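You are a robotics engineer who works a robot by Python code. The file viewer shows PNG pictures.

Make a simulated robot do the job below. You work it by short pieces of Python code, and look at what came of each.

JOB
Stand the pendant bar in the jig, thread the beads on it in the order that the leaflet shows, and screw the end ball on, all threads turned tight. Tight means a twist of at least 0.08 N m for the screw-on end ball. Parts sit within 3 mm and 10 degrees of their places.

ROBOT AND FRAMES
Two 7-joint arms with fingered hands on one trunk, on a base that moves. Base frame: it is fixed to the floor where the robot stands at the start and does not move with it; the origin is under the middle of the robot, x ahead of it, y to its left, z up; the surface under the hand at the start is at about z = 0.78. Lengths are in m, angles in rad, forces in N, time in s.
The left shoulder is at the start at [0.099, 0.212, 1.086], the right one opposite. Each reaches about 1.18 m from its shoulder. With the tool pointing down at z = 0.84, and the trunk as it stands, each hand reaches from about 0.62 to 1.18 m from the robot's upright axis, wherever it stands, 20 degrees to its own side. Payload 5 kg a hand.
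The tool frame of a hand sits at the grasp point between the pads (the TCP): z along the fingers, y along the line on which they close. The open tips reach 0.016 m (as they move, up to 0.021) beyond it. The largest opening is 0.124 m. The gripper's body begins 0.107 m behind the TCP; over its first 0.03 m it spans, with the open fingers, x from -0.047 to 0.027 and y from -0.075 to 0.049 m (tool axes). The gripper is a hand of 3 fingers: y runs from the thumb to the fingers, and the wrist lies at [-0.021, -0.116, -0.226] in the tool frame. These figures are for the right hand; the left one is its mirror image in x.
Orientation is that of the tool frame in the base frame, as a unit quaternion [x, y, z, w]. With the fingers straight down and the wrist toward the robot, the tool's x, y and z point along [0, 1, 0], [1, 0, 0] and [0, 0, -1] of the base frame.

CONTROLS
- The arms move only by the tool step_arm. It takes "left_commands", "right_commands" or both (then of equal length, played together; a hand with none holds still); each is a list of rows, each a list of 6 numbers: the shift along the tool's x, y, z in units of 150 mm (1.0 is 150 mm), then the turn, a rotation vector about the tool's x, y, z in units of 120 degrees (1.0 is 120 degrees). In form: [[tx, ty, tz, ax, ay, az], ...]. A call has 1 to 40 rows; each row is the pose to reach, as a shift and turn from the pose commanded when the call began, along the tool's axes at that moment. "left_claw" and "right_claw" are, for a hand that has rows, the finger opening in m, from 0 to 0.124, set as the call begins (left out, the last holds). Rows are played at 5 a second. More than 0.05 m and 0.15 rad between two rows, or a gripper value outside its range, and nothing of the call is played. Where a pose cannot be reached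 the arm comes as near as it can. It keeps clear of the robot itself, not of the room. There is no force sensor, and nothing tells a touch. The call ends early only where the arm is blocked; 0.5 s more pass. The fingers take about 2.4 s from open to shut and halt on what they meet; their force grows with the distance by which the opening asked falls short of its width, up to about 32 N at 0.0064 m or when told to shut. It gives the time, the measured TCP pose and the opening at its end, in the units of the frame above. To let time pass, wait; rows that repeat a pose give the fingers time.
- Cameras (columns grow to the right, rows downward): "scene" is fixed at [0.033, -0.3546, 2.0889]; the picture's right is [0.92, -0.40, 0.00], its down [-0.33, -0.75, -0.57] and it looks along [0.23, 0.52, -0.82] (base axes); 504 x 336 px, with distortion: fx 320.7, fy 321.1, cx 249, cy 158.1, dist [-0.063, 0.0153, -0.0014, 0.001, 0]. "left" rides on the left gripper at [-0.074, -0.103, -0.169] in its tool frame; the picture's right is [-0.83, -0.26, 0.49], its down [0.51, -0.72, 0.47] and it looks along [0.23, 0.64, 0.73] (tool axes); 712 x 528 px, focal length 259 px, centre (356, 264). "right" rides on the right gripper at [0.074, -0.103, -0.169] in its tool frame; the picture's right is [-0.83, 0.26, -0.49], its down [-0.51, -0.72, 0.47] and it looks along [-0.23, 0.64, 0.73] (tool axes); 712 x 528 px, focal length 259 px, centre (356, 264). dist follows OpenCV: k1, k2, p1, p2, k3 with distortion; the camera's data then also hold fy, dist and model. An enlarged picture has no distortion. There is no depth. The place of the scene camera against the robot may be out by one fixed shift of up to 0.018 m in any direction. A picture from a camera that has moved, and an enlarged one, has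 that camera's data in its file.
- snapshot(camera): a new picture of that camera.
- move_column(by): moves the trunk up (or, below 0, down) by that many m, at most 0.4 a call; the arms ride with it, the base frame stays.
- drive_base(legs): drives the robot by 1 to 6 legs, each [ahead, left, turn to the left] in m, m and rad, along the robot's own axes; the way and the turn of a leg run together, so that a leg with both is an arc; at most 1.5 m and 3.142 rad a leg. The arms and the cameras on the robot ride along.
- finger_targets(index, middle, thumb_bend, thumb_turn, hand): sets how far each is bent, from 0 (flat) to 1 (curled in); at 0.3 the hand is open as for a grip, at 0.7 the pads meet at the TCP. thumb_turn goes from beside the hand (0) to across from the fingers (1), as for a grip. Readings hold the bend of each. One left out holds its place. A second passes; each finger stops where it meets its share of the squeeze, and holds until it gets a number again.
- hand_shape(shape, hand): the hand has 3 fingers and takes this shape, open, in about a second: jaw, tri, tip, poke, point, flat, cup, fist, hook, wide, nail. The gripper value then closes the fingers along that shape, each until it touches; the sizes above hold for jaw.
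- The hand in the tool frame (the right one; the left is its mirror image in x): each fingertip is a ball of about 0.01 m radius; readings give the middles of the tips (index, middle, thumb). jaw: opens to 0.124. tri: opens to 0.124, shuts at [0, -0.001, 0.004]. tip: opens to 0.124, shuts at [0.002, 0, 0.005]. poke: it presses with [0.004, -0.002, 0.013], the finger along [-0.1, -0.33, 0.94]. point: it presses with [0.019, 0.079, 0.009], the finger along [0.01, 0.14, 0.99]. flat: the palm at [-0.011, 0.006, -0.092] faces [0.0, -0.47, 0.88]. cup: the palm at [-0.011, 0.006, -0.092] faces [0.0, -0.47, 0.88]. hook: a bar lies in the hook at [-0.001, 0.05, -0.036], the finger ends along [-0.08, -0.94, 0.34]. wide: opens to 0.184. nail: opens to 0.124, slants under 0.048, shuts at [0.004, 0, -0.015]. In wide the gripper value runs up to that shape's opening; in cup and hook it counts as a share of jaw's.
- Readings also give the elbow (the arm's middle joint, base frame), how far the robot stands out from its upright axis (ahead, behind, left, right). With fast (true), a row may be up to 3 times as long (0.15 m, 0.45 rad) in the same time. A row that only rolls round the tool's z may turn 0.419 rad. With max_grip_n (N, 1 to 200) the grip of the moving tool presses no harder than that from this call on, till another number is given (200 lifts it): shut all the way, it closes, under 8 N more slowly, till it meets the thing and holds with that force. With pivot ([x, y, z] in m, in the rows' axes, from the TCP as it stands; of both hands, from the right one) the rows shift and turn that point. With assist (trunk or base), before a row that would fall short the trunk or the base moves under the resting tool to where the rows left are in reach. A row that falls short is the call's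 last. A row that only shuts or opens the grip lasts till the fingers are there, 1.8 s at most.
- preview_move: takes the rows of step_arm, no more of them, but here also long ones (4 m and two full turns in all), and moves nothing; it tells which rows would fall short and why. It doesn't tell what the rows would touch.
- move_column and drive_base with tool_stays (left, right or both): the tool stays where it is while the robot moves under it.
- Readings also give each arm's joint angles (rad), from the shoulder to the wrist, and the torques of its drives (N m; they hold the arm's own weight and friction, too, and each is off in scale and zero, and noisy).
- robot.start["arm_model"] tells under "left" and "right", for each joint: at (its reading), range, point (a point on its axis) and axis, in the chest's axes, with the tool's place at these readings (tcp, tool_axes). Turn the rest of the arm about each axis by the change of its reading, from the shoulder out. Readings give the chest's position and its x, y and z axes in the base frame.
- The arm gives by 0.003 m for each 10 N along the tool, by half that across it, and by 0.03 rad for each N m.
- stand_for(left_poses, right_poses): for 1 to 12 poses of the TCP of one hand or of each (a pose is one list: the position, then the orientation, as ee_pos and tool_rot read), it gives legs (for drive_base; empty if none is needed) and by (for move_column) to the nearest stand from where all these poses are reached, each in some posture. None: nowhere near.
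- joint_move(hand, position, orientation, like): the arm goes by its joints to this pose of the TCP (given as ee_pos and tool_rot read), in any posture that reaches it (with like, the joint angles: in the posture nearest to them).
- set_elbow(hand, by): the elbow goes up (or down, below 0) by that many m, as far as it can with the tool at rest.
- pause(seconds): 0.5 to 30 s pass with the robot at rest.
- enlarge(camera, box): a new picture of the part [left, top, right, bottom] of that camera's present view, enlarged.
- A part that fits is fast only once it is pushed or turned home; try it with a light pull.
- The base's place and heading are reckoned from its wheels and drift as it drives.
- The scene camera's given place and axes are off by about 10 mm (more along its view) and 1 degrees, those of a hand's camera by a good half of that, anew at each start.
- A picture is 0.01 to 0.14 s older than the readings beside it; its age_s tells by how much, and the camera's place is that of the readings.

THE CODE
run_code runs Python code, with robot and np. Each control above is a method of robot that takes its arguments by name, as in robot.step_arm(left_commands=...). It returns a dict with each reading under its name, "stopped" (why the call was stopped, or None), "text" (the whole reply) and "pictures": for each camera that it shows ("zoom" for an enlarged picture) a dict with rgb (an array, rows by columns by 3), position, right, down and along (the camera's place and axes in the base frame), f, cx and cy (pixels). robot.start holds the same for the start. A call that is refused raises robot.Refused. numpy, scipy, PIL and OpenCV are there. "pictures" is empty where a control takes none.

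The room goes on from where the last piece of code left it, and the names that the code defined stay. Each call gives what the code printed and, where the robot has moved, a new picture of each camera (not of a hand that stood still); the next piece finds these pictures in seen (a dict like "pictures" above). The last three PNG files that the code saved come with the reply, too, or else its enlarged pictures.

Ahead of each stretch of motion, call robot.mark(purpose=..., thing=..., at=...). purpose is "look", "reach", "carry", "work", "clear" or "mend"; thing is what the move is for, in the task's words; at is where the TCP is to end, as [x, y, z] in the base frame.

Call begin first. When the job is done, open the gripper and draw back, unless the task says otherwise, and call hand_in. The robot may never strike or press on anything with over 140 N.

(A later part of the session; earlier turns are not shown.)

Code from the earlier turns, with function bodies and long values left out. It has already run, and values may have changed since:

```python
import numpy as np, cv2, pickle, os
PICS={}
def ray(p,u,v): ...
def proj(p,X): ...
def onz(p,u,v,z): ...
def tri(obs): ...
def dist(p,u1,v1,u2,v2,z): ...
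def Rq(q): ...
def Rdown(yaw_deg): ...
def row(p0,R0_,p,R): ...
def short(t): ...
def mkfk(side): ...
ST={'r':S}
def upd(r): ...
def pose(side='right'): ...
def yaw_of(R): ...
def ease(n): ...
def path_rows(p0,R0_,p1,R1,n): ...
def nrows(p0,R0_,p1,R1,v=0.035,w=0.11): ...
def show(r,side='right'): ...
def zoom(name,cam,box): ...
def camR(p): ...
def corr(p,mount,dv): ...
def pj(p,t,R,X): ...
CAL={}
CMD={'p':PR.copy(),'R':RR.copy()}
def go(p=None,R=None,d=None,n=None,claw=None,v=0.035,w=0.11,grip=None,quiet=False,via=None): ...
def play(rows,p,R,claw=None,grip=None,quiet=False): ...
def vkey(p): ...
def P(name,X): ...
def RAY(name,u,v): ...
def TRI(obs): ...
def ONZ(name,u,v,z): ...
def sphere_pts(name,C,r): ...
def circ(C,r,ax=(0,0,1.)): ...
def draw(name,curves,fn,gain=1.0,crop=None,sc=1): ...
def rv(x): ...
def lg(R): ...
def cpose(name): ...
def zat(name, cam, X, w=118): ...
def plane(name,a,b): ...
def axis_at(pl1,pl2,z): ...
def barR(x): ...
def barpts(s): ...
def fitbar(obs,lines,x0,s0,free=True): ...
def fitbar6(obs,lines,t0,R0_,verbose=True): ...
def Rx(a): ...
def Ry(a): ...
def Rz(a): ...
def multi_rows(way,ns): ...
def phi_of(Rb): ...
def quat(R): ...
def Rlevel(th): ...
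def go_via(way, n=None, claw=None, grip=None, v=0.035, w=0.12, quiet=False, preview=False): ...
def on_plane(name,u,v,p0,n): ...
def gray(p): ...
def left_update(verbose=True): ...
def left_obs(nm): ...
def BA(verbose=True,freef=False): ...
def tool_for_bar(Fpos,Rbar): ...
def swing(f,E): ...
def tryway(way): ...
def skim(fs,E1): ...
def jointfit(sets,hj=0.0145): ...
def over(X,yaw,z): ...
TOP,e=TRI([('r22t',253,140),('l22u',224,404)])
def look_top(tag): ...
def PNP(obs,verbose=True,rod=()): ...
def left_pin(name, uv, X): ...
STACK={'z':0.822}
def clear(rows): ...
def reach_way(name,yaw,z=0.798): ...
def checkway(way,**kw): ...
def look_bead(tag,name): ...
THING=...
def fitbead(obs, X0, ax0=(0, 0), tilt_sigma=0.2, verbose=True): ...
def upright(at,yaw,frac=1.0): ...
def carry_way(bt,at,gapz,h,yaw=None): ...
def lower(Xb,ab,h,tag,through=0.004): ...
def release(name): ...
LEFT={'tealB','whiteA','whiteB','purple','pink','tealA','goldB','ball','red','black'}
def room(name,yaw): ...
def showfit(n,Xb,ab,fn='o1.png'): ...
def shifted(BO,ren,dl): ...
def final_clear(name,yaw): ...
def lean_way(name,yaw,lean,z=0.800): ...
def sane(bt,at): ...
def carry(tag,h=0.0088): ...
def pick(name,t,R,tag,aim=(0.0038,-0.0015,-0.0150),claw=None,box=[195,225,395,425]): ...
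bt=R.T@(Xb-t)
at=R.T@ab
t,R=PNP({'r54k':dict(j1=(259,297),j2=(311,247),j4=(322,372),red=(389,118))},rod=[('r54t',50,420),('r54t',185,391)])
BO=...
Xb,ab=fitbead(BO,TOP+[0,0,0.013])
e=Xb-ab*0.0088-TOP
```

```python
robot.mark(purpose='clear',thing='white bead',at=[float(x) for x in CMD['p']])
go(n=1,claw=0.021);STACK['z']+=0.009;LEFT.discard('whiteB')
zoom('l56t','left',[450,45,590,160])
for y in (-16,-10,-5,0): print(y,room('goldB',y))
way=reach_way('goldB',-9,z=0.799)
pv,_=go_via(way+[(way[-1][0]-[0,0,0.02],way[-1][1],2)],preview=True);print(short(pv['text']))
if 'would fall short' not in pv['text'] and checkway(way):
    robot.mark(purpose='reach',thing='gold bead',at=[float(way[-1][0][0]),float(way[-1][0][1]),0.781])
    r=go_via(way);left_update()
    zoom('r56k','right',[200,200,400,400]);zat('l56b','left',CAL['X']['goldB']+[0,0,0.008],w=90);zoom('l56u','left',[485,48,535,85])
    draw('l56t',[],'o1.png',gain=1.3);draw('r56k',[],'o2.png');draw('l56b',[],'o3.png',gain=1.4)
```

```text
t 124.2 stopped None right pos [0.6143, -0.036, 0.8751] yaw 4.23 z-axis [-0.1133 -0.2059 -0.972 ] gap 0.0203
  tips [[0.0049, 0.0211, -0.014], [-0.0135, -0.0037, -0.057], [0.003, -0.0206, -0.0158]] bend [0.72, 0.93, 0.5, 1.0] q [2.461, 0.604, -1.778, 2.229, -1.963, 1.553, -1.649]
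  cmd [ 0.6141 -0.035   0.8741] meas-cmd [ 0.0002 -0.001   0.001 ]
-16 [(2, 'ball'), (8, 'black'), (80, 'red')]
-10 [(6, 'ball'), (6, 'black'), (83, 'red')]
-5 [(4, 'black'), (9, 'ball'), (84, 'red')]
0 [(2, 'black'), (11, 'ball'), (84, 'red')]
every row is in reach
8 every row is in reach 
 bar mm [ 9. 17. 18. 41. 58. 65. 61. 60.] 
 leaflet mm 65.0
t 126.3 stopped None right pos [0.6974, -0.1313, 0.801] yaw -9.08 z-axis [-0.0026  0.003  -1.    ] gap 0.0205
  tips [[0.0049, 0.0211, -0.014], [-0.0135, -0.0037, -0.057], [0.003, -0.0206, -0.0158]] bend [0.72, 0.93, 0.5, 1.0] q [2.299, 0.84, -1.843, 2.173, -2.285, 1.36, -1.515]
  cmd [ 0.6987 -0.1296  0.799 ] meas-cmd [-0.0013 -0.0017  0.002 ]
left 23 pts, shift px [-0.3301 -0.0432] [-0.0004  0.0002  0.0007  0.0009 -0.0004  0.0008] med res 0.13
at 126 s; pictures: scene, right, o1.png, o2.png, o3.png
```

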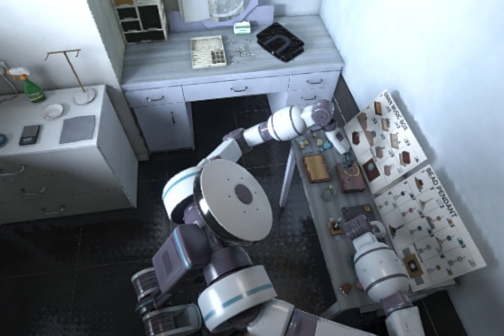

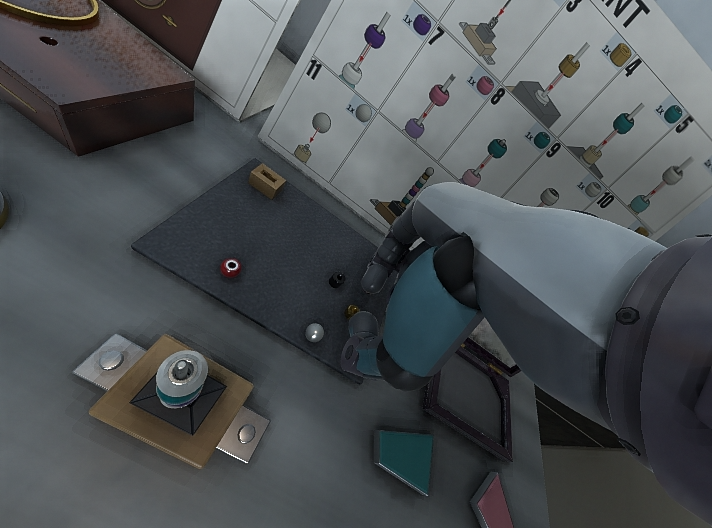

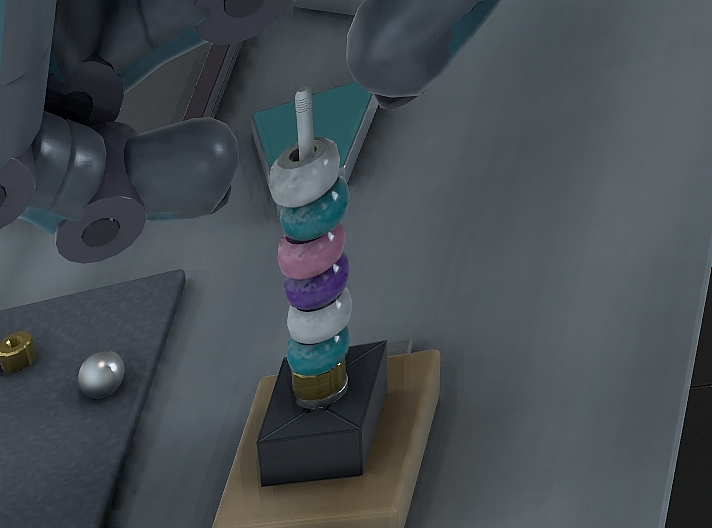

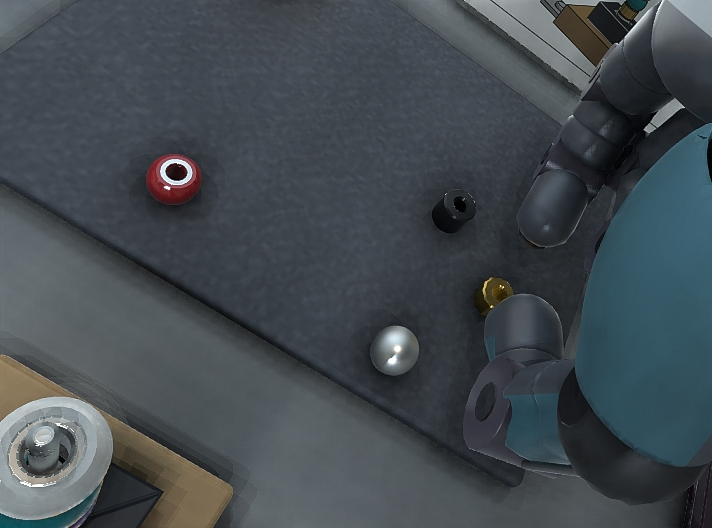

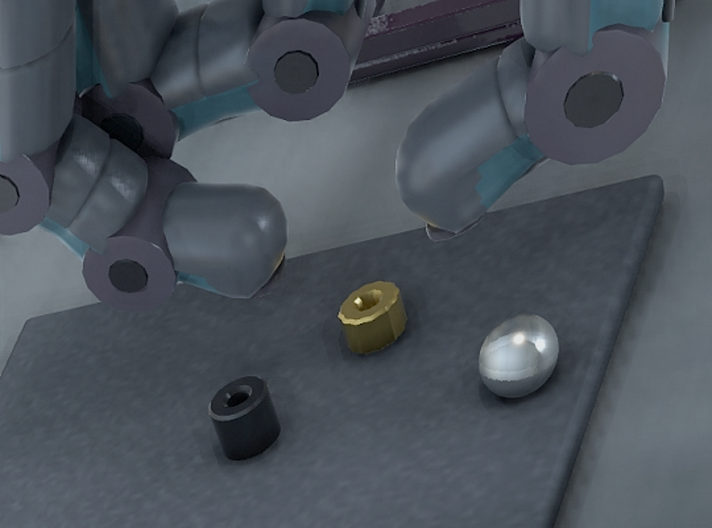

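```python
zoom('r56j','right',[120,335,240,445])
draw('r56j',[],'o1.png',gain=1.5);draw('l56u',[],'o2.png',gain=1.3)
```

```text
at 126 s; pictures: o1.png, o2.png
```

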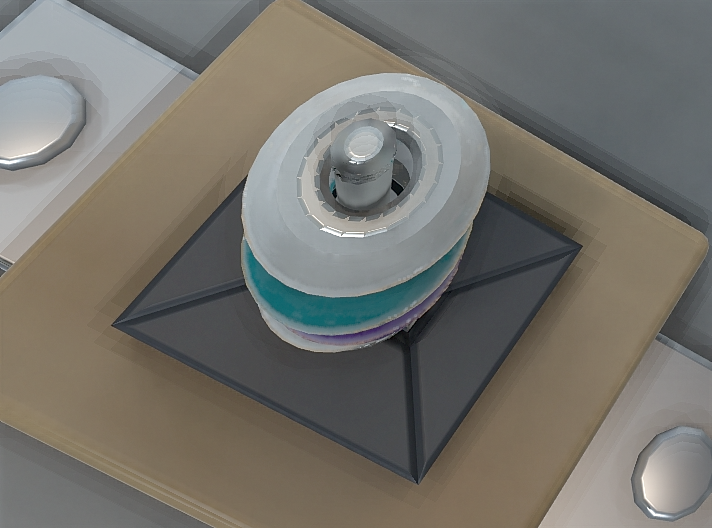

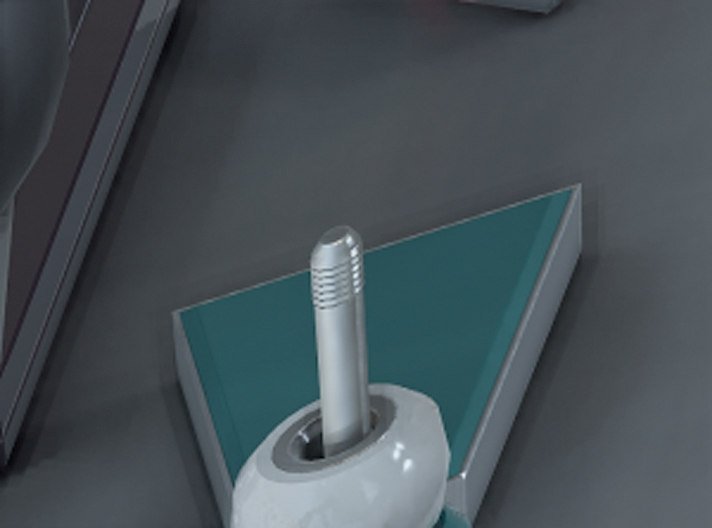

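```python
t,R=PNP({'r56k':dict(red=(176,172),black=(459,204),goldB=(500,291),ball=(395,350)),'r56j':dict(j1=(111,325),j3=(583,246),j4=(418,484))})
print('top now',TRI([('r56j',363,143),('l56u',337,234)]),TOP,'white top',TRI([('r56j',371,171),('l56u',336,434)]))
pick('goldB',t,R,'57',aim=(0.0040,-0.0015,-0.0142))
```

```text
pnp ('right', 78) [ 0.0001 -0.0011  0.0005 -0.0006 -0.0019 -0.001 ] res [ 0.8 -1.6  2.3 -0.5 -0.4  1.4 -0.5 -0.5  0.8  0.7 -3.  -0.5  0.4  0.2] tool-cmd [-0.0002 -0.0012  0.0007]
top now (array([ 0.6134, -0.0322,  0.8896]), array([0., 0.])) [ 0.6135 -0.0321  0.8894] white top (array([ 0.6141, -0.0323,  0.8759]), array([0., 0.]))
bead in tool [ 0.0046 -0.0002  0.0047]
move [ 0.0014  0.0004 -0.0189]
t 127.3 stopped None right pos [0.7004, -0.1289, 0.7811] yaw -9.17 z-axis [ 0.0002  0.0028 -1.    ] gap 0.021
  tips [[0.0052, 0.02, -0.0145], [-0.0135, -0.0037, -0.057], [0.003, -0.0206, -0.0158]] bend [0.72, 0.93, 0.5, 1.0] q [2.267, 0.834, -1.852, 2.159, -2.323, 1.346, -1.503]
  cmd [ 0.7001 -0.1292  0.7801] meas-cmd [0.0003 0.0003 0.001 ]
t 128.8 stopped None right pos [0.7004, -0.1295, 0.7804] yaw -9.17 z-axis [-0.0013  0.0015 -1.    ] gap 0.0072
  tips [[0.0058, 0.0114, -0.015], [-0.0135, -0.0038, -0.0639], [0.0033, -0.0152, -0.0171]] bend [0.75, 0.97, 0.5, 1.0] q [2.267, 0.834, -1.854, 2.159, -2.321, 1.346, -1.503]
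  cmd [ 0.7001 -0.1292  0.7801] meas-cmd [ 0.0003 -0.0003  0.0003]
t 129.8 stopped None right pos [0.6999, -0.1294, 0.7976] yaw -9.17 z-axis [-0.0013  0.0015 -1.    ] gap 0.0066
  tips [[0.0058, 0.0114, -0.015], [-0.013, -0.0039, -0.0683], [0.0032, -0.0147, -0.0171]] bend [0.74, 0.99, 0.5, 1.0] q [2.288, 0.838, -1.834, 2.166, -2.29, 1.361, -1.518]
  cmd [ 0.7001 -0.1292  0.7981] meas-cmd [-0.0002 -0.0002 -0.0005]
left 21 pts, shift px [-0.7499 -0.1575] [-0.0008  0.0005  0.0014  0.0019 -0.0011  0.0012] med res 0.15
at 130 s; pictures: scene, right, 466_zoom.png, 467_zoom.png, 468_zoom.png
```

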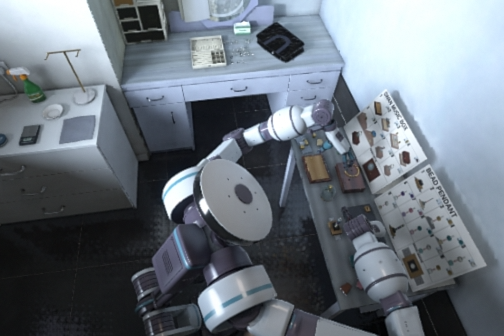

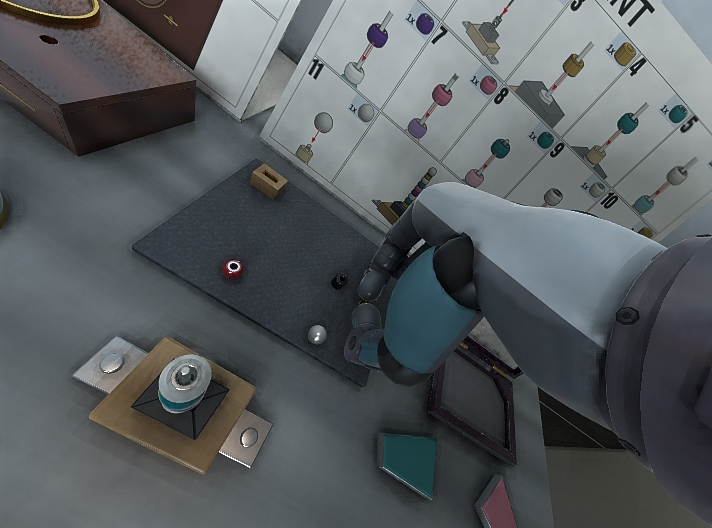

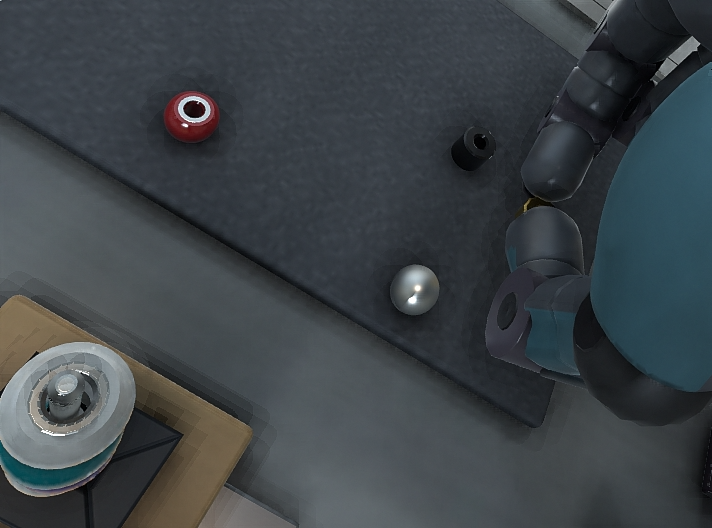

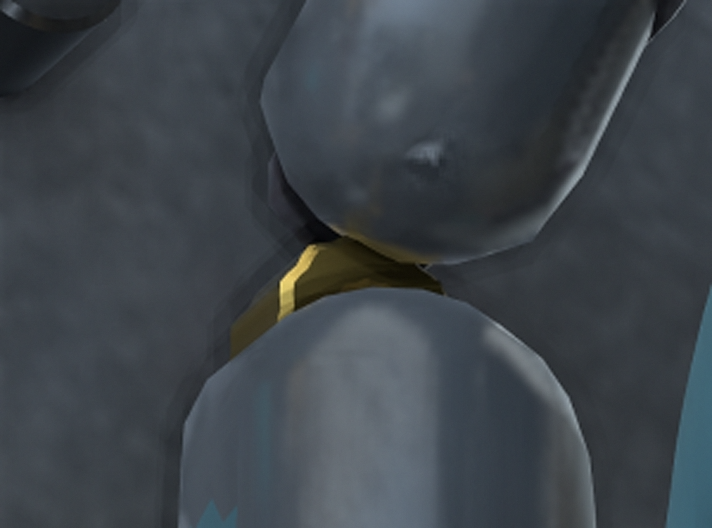

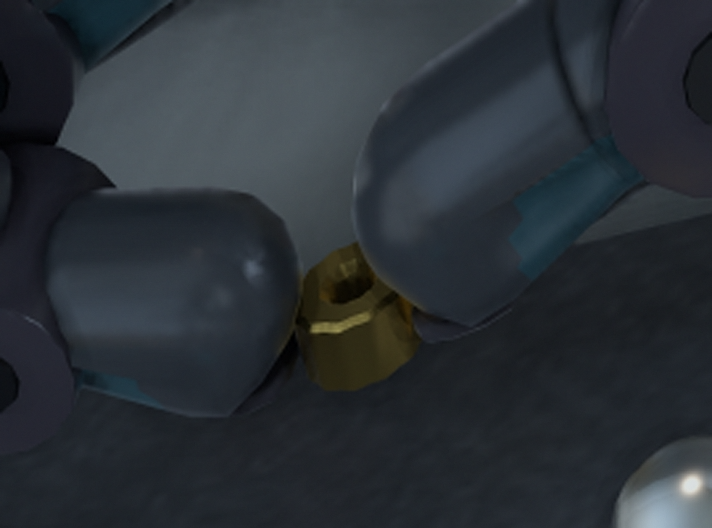

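```python
t,R=PNP({'r57k':dict(red=(194,108),black=(479,141),ball=(415,290),top=(66,383),j3=(184,434))})
GO=[('l57t',0,0,[(349,283)]),('l57t',0.0053,0,[(312,326),(340,324),(368,312),(395,292)]),('l57t',0.0055,0.0002,[(305,275),(330,253),(355,243)]),('l57t',0.0056,0.0072,[(308,372),(330,390),(355,389),(390,375),(418,348)]),
('r57t',0.0055,0.0002,[(312,246),(285,278),(280,312),(440,285)]),('r57t',0.0056,0.0072,[(231,326),(231,355)])]
Xb,ab=fitbead(GO,t+R@[0.003,-0.002,-0.012],tilt_sigma=0.3);bt=R.T@(Xb-t);at=R.T@ab;print('in tool',bt,'centre',bt-at*0.0037,'axis',at,'tilt',np.degrees(np.arccos(-at[2])))
for n in ('r57t','l57t'): draw(n,[(circ(Xb,0.0056,ab),(0,255,0)),(circ(Xb-ab*0.0072,0.0056,ab),(0,255,0)),(circ(Xb,0.0027,ab),(255,0,0))],'o_%s.png'%n,gain=1.8)
```

```text
pnp ('right', 81) [-0.0003  0.0009  0.0018  0.0002 -0.0019 -0.0009] res [ 1.1  0.3  1.6 -0.2 -0.6 -1.5  0.1  0.2 -1.7  0.2] tool-cmd [-0.0001  0.0001 -0.0001]
res [ 0.7  0.3  0.6 -0.3 -0.7 -0.1  0.7  1.   0.7  0.2  0.5  0.4  0.5  0.6 -1.3  0.1  0.3 -0.6  0.7 -0.4]
in tool [ 0.0035 -0.0011 -0.0116] centre [ 0.0032 -0.0009 -0.0079] axis [ 0.0899 -0.0634 -0.9939] tilt 6.314241743408981
at 130 s; pictures: o_r57t.png, o_l57t.png
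```

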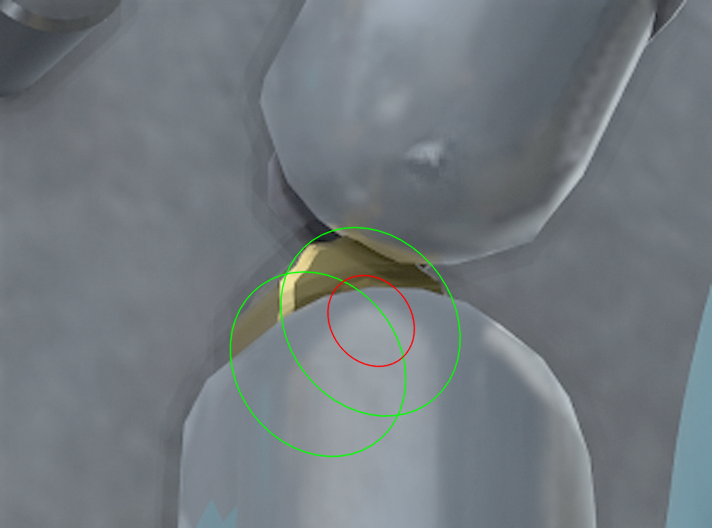

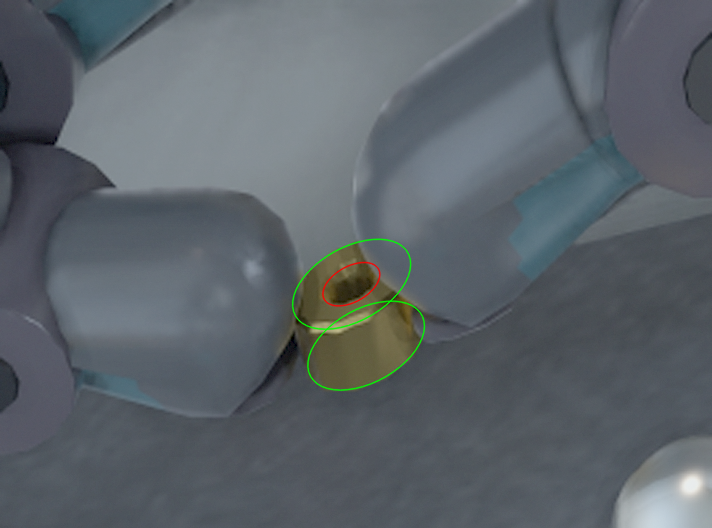

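```python
carry('58',h=0.0075)
print(CMD)
```

```text
10 every row is in reach 
 bar mm [60. 64. 70. 74. 60. 33. 22. 20. 17. 14.] 
 leaflet mm 67.0
t 132.3 stopped None right pos [0.6141, -0.0349, 0.8897] yaw 4.78 z-axis [-0.067   0.0835 -0.9943] gap 0.0051
  tips [[0.007, 0.0109, -0.0151], [-0.0134, -0.003, -0.0691], [0.0028, -0.0145, -0.0159]] bend [0.75, 1.0, 0.5, 1.0] q [2.389, 0.777, -1.717, 2.313, -2.059, 1.344, -1.574]
  cmd [ 0.6135 -0.0336  0.8884] meas-cmd [ 0.0006 -0.0013  0.0013]
left 19 pts, shift px [-0.0778  0.0658] [-0.0004  0.0004  0.0009  0.0009 -0.0003  0.0012] med res 0.15
{'p': array([ 0.6135, -0.0336,  0.8884]), 'R': array([[-0.084 ,  0.9939, -0.071 ],
       [ 0.9924,  0.0898,  0.084 ],
       [ 0.0899, -0.0634, -0.9939]])}
at 132 s; pictures: scene, right, 473_zoom.png, 474_zoom.png, 475_zoom.png
```

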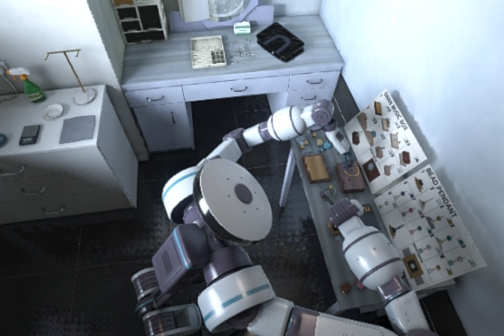

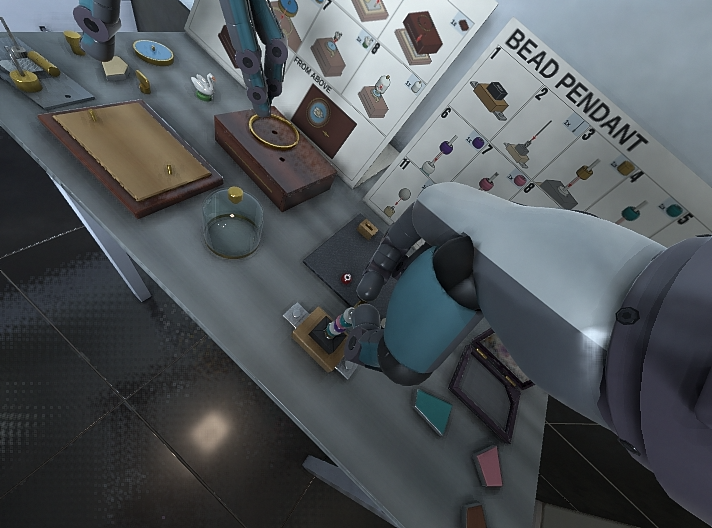

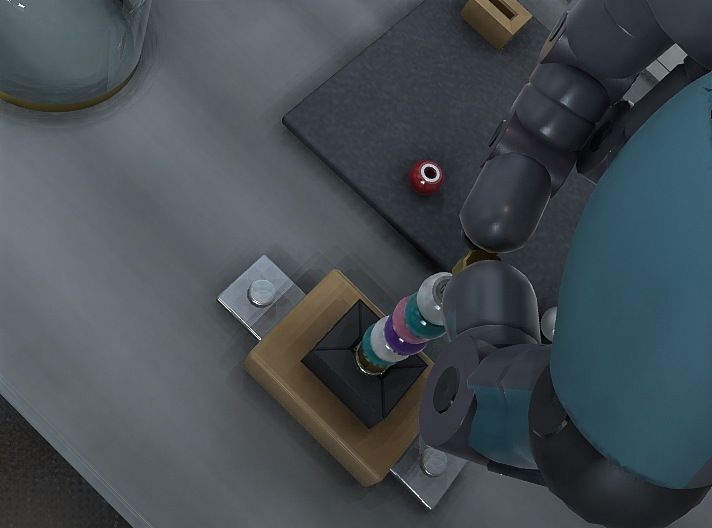

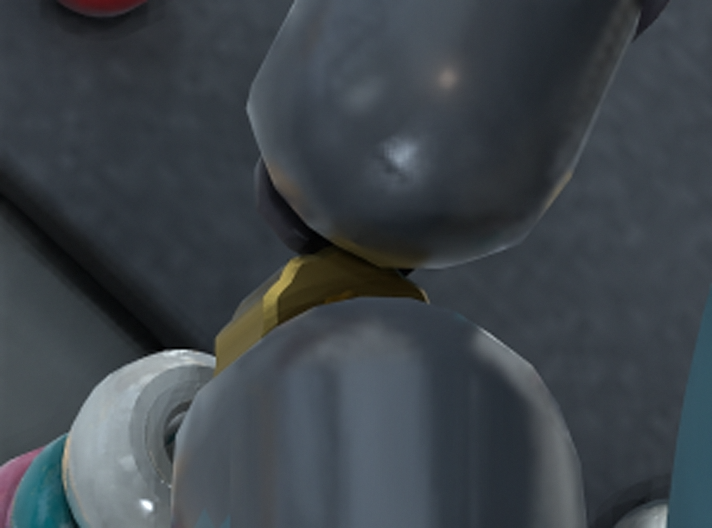

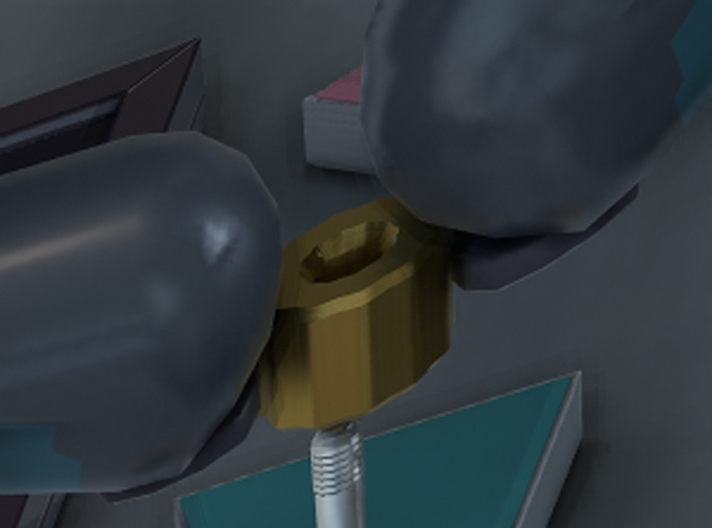

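```python
draw('r58k',[(CAL['X'][k],(0,255,0)) for k in ['j1','j2','j3','j4','red','h1','h2','h3','h4','ball','top','flange']],'a.png',gain=1.6,crop=[200,100,560,500],sc=2)
```

```text
at 132 s; pictures: a.png
```

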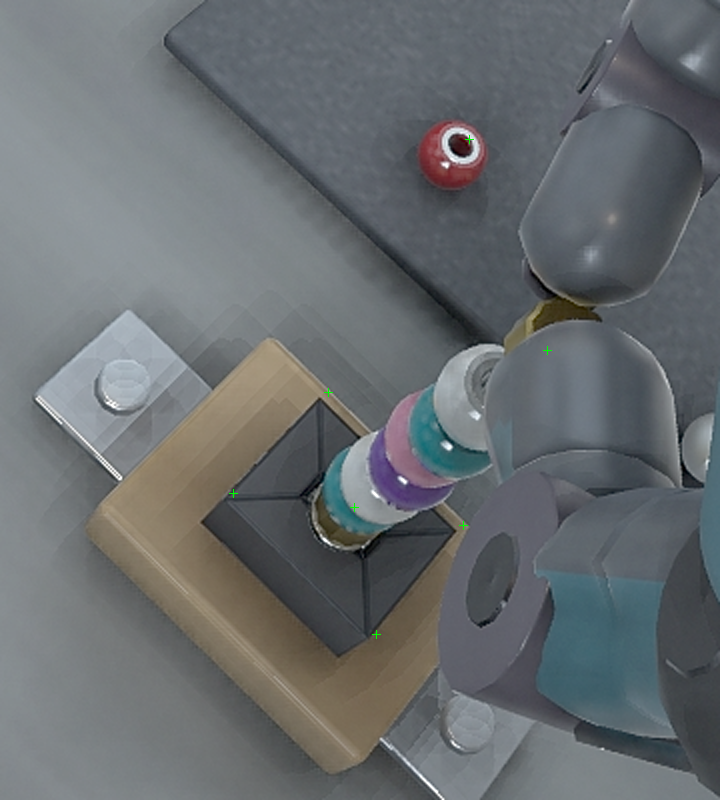

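```python
t,R=PNP({'r58k':{'j1':(313,349.5),'j2':(360,299),'j3':(428,365.5),'j4':(384,420),'red':(430.5,173)}})
left_pin('l58t',(336,421),TOP)
Xp=t+R@bt;ap=R@at;print(Xp-TOP,ap)
def showgold(n,Xb,ab,fn,crop=None,sc=1):
    draw(n,[(circ(Xb,0.0055,ab),(0,255,0)),(circ(Xb,0.0027,ab),(255,0,0)),(circ(Xb-ab*0.0072,0.0056,ab),(255,255,0)),(np.array([TOP-[0,0,0.01],TOP]),(255,0,255))],fn,gain=1.8,crop=crop,sc=sc)
showgold('l58t',Xp,ap,'o1.png',crop=[220,160,520,500],sc=2);showgold('r58t',Xp,ap,'o2.png',crop=[170,200,470,420],sc=2)
```

```text
pnp ('right', 82) [ 0.0007 -0.0003  0.0012 -0.0003 -0.0014 -0.0002] res [-0.4  0.   0.2  0.2 -0.3 -0.   0.2  0.2  0.6 -0.7] tool-cmd [ 0.0005 -0.0013 -0.0002]
left pin px [1.5656 5.021 ]
[-0.     -0.0004  0.0108] [-0.0035  0.0024  1.    ]
at 132 s; pictures: o1.png, o2.png
```

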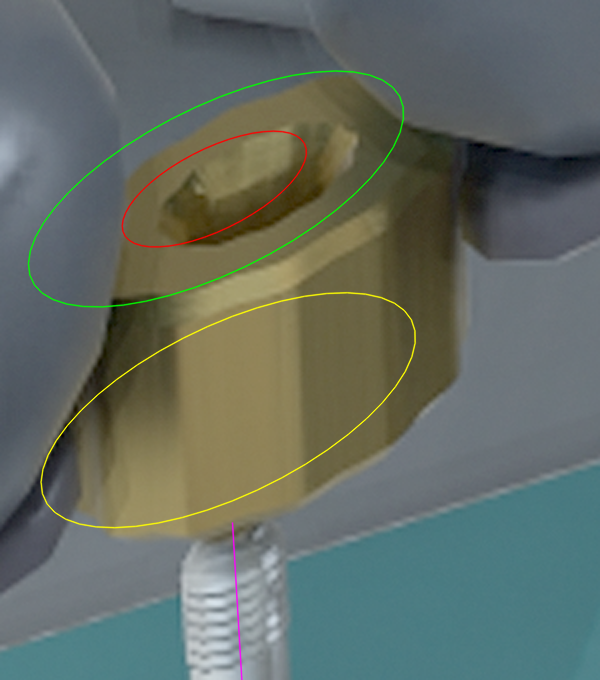

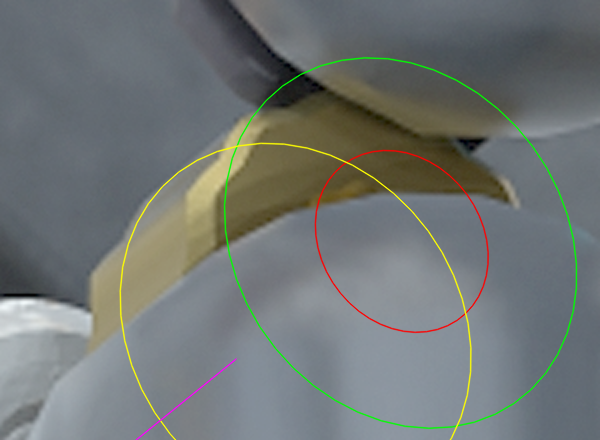

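```python
cl=lambda pts:[(220+u/2,160+v/2) for u,v in pts];cr=lambda pts:[(170+u/2,200+v/2) for u,v in pts]
obs=[('l58t',0,0,cl([(258,184)])),('l58t',0.0055,0.0003,cl([(135,175),(220,122),(310,84),(178,320),(298,277),(388,230)])),
('l58t',0.0056,0.0072,cl([(110,535),(190,537),(300,505),(390,452),(460,375)])),
('r58t',0.0055,0.0003,cr([(186,260),(186,198),(215,150),(248,118),(514,186)])),('r58t',0.0056,0.0072,cr([(92,278),(90,345)]))]
Xb,ab=fitbead(obs,Xp);print(Xb-TOP,ab,R.T@(Xb-t),R.T@ab)
showgold('l58t',Xb,ab,'o1.png',crop=[220,160,520,500],sc=2);showgold('r58t',Xb,ab,'o2.png',crop=[170,200,470,420],sc=2)
```

```text
res [-0.1  2.   0.5  0.3  1.3 -0.2 -1.2  0.8  2.   1.4  1.5  1.8  2.7 -1.3  0.3 -0.4 -0.1  2.6  1.2 -0.1]
[-0.0013  0.0001  0.0103] [-0.0235  0.037   0.999 ] [ 0.0041 -0.0023 -0.011 ] [ 0.1258 -0.0802 -0.9888]
at 132 s; pictures: o1.png, o2.png
```

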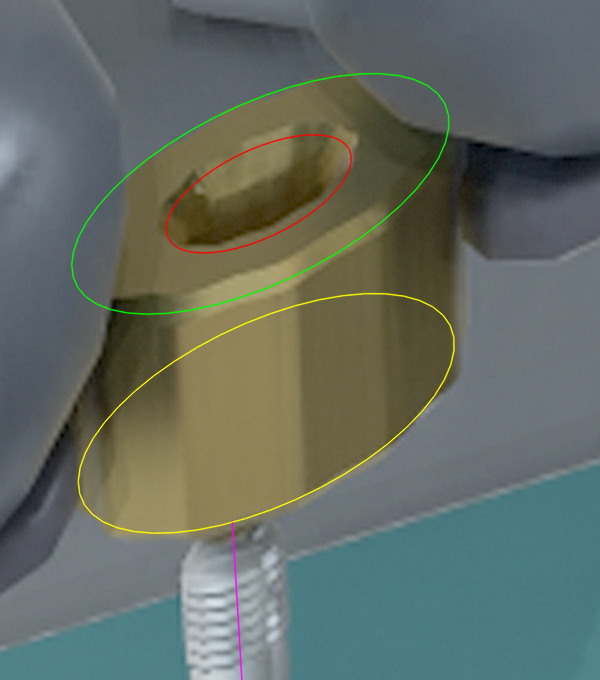

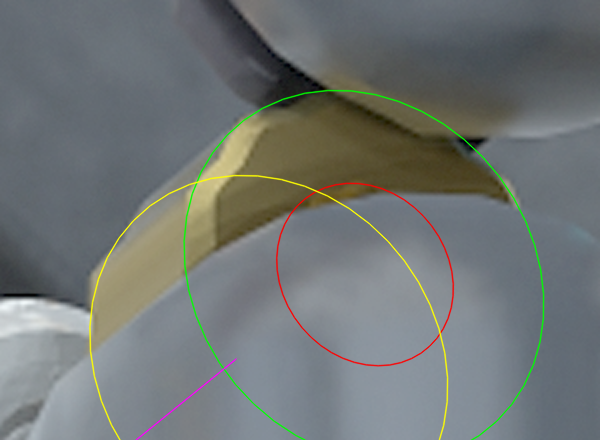

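```python
lower(Xb,ab,0.0075,'59',through=0.003)
```

```text
move [ 0.0012  0.0001 -0.0133]
t 133.5 stopped None right pos [0.6172, -0.0344, 0.8756] yaw 4.78 z-axis [-0.0669  0.0807 -0.9945] gap 0.0051
  tips [[0.007, 0.0109, -0.0151], [-0.0134, -0.003, -0.0691], [0.0028, -0.0145, -0.0159]] bend [0.75, 1.0, 0.5, 1.0] q [2.368, 0.777, -1.728, 2.311, -2.089, 1.337, -1.569]
  cmd [ 0.6147 -0.0335  0.8752] meas-cmd [ 0.0025 -0.0009  0.0004]
at 134 s; pictures: scene, right, 478_zoom.png, 479_zoom.png
```

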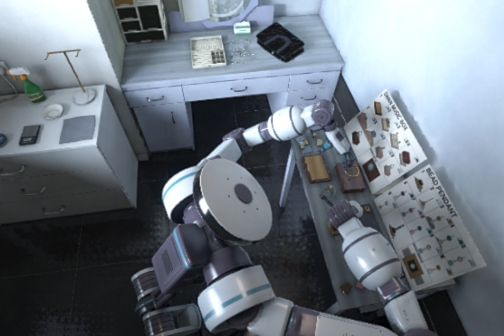

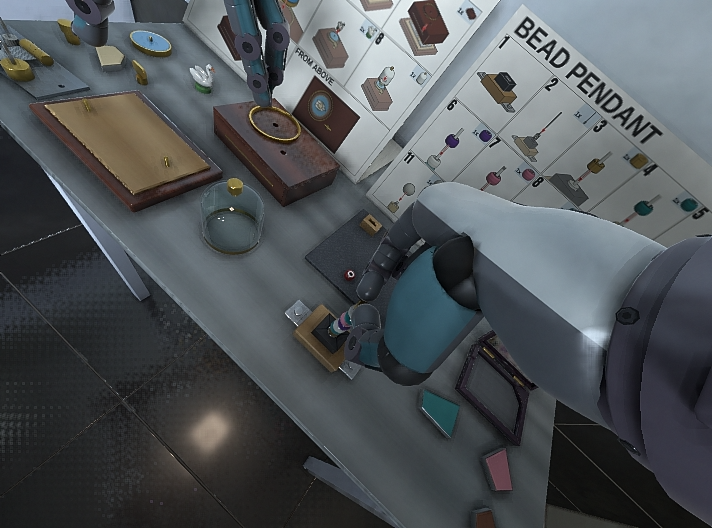

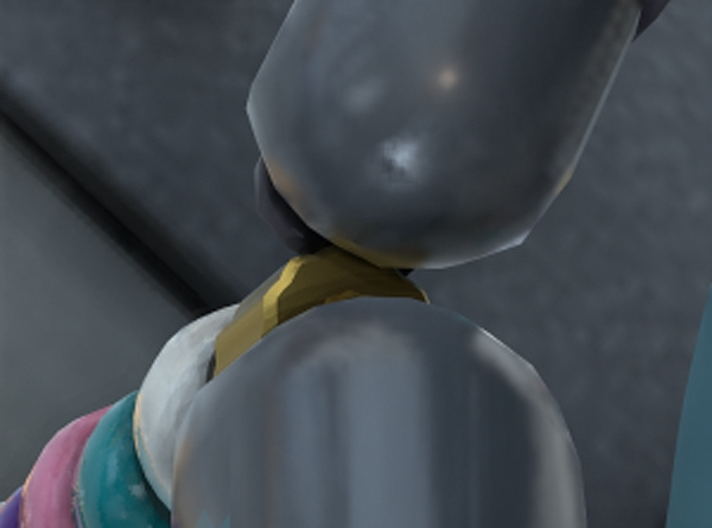

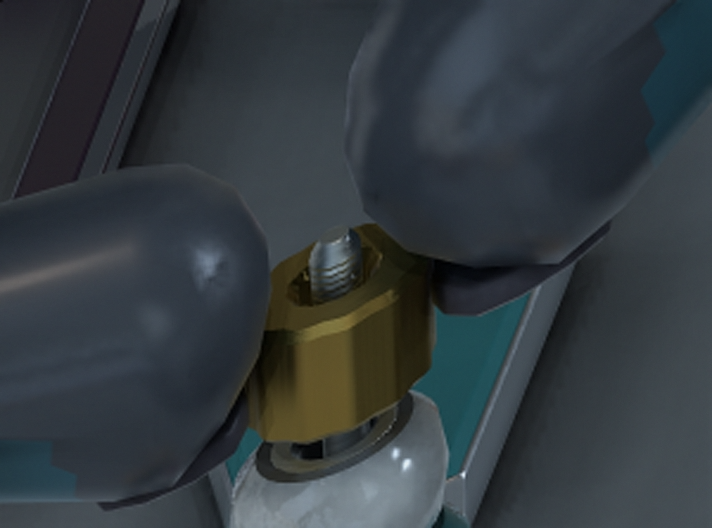

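```python
release('goldB')
zoom('l60t','left',[485,48,535,85]);zoom('l60s','left',[460,40,580,130]);zat('l60b','left',CAL['X']['ball'],w=44)
print(LEFT,THING)
```

```text
t 134.9 stopped None right pos [0.6172, -0.0344, 0.8758] yaw 4.78 z-axis [-0.0669  0.0807 -0.9945] gap 0.025
  tips [[0.0036, 0.0215, -0.0142], [-0.0133, -0.0038, -0.0565], [0.0028, -0.0228, -0.0154]] bend [0.72, 0.93, 0.5, 1.0] q [2.368, 0.777, -1.728, 2.311, -2.089, 1.337, -1.571]
  cmd [ 0.6147 -0.0335  0.8752] meas-cmd [ 0.0025 -0.0009  0.0006]
{'ball', 'red', 'black'} {'goldA': 'gold bead', 'goldB': 'gold bead', 'tealA': 'teal bead', 'tealB': 'teal bead', 'whiteA': 'white bead', 'whiteB': 'white bead', 'purple': 'purple bead', 'pink': 'pink bead', 'ball': 'end ball'}
at 135 s; pictures: scene, right, 482_zoom.png, 483_zoom.png, 484_zoom.png
```

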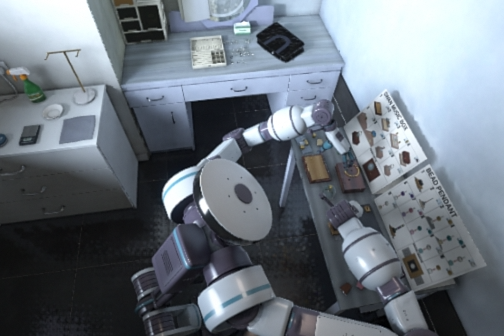

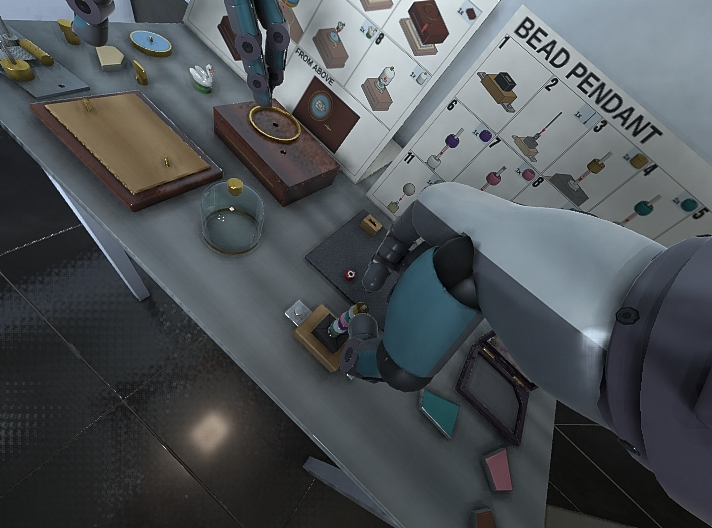

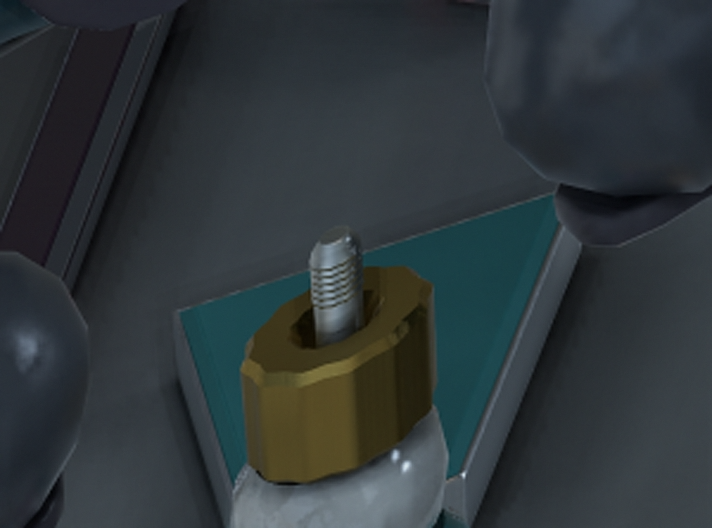

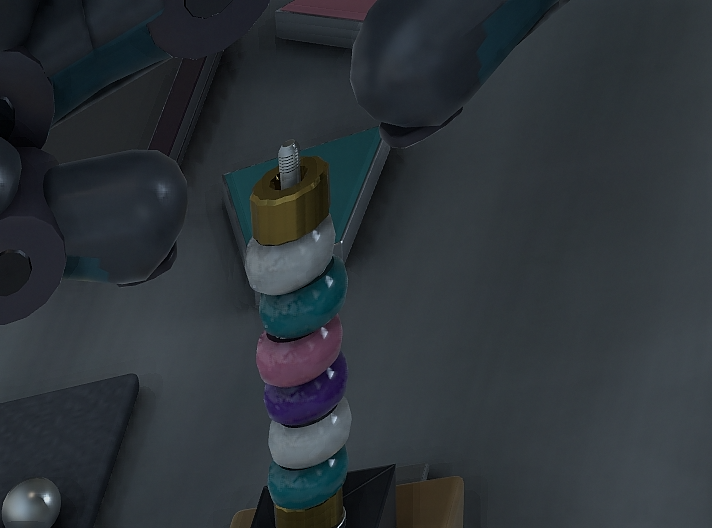

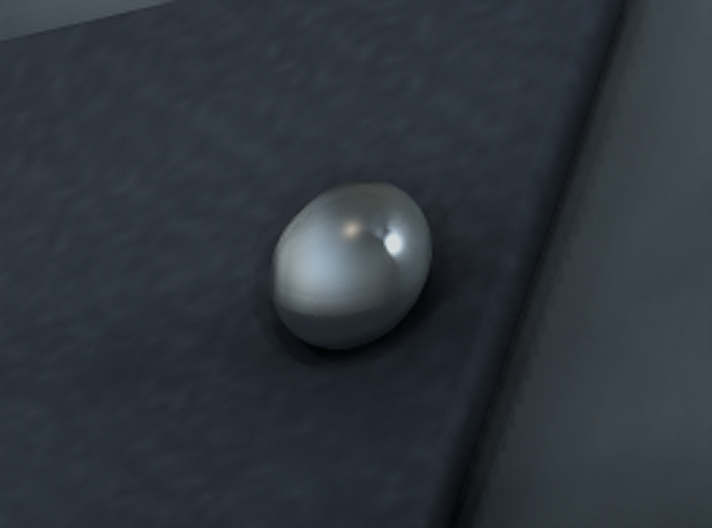

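```python
print(list(PICS)[:90])
for y in (-10,0,10,20,30,45,60): print(y,room('ball',y),final_clear('ball',y))
zoom('sleaf','scene',[385,165,485,280])
```

```text
['r0a', 'r0b', 's0a', 'l0a', 'r0c', 'r0j', 'tips1', 'tips2', 'tips3', 'r1j', 'r1m', 'l1m', 'l1j', 'r1b', 'l1b', 'r2t', 'l2t', 'r2m', 'r3t', 'l3t', 'r4t', 'l4t', 'r4m', 'r4z', 'r5t', 'l5t', 'r5m', 'r5z', 'l5z', 'r6t', 'l6t', 'l6u', 'r6b', 'l6b', 'l6m', 'r6m', 'r7t', 'l7t', 'r7m', 'l7m', 'r8t', 'l8t', 'r9t', 'l9t', 'r10t', 'l10t', 'l10b', 'r10m', 'r11t', 'l11t', 'r11m', 'r11j', 'r11z', 'l11z', 'lt14', 'r11e', 'r12t', 'l12t', 'r13t', 'l13t', 'r14t', 'l14t', 'lt18', 'r14j', 'r14e', 'l14z', 'lt19', 'r15t', 'l15t', 'l15z', 'r15e', 'r15j', 'lt20', 'r16z', 'l16z', 'l16t', 'r16j', 'r16k', 'l16u', 'r16e', 'l16j', 'lt21', 'r17k', 'l17u', 'r17j', 'l17j', 'lt22', 'r18k', 'l18u', 'r18j']
-10 [(1, 'black'), (59, 'red'), (93, 'h4')] 85
0 [(0, 'black'), (55, 'red'), (88, 'h4')] 88
10 [(2, 'black'), (49, 'red'), (86, 'h4')] 92
20 [(9, 'black'), (42, 'red'), (85, 'h4')] 94
30 [(16, 'black'), (34, 'red'), (86, 'h4')] 96
45 [(25, 'black'), (27, 'red'), (85, 'h4')] 100
60 [(25, 'red'), (32, 'black'), (87, 'h4')] 107
at 135 s; pictures: 486_zoom.png
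```

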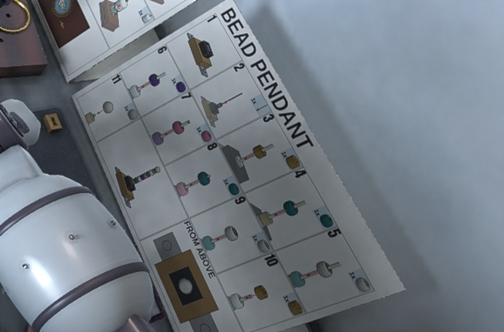

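```python
zoom('r60l','right',[360,165,440,225]);zoom('r60m','right',[380,60,640,240])
print(ST['r']['text'][:3000])
```

```text
clock: 134.9
left_ee_pos: [0.7442, 0.23, 0.8905]
left_tool_rot: [0.966, 0.258, 0.002, 0.001]
left_finger_gap: 0.1236
left_shape: jaw
left_bend: [0.3, 0.3, 0.3, 0.97]
left_fingertips: [[-0.01, 0.0712, 0.0036], [0.016, 0.072, 0.0046], [0.0004, -0.0722, 0.0023]]
left_joint angles: [1.431, 0.717, -0.391, 1.824, 1.337, -1.627, -0.36]
left_joint torques: [32.79, 12.05, 13.69, 7.81, 0.21, 1.31, 0.49]
left_elbow: [0.3878, 0.5178, 0.861]
right_ee_pos: [0.6172, -0.0344, 0.8758]
right_tool_rot: [0.677, 0.734, 0.007, -0.052]
right_finger_gap: 0.025
right_shape: nail
right_bend: [0.72, 0.93, 0.5, 1.0]
right_fingertips: [[0.0036, 0.0215, -0.0142], [-0.0133, -0.0038, -0.0565], [0.0028, -0.0228, -0.0154]]
right_joint angles: [2.368, 0.777, -1.728, 2.311, -2.089, 1.337, -1.571]
right_joint torques: [33.13, -0.5, 14.39, -1.42, -1.35, -0.69, -0.05]
right_elbow: [0.4577, -0.5201, 1.1526]
right joints allow a turn about the tool's z of: [5.236, -0.873]
trunk travel left (down, up): [-0.279, 0.284]
robot x, y, heading: [-0.002, -0.0006, 0.001]
stands out: [0.816, 0.296, 0.611, 0.603]
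chest position: [0.0818, 0.0009, 1.1047]
chest axes: [[0.8106, 0.0, -0.5856], [0.0, 1.0, 0.0], [0.5856, 0.0, 0.8106]]
at 135 s; pictures: 487_zoom.png, 488_zoom.png
```

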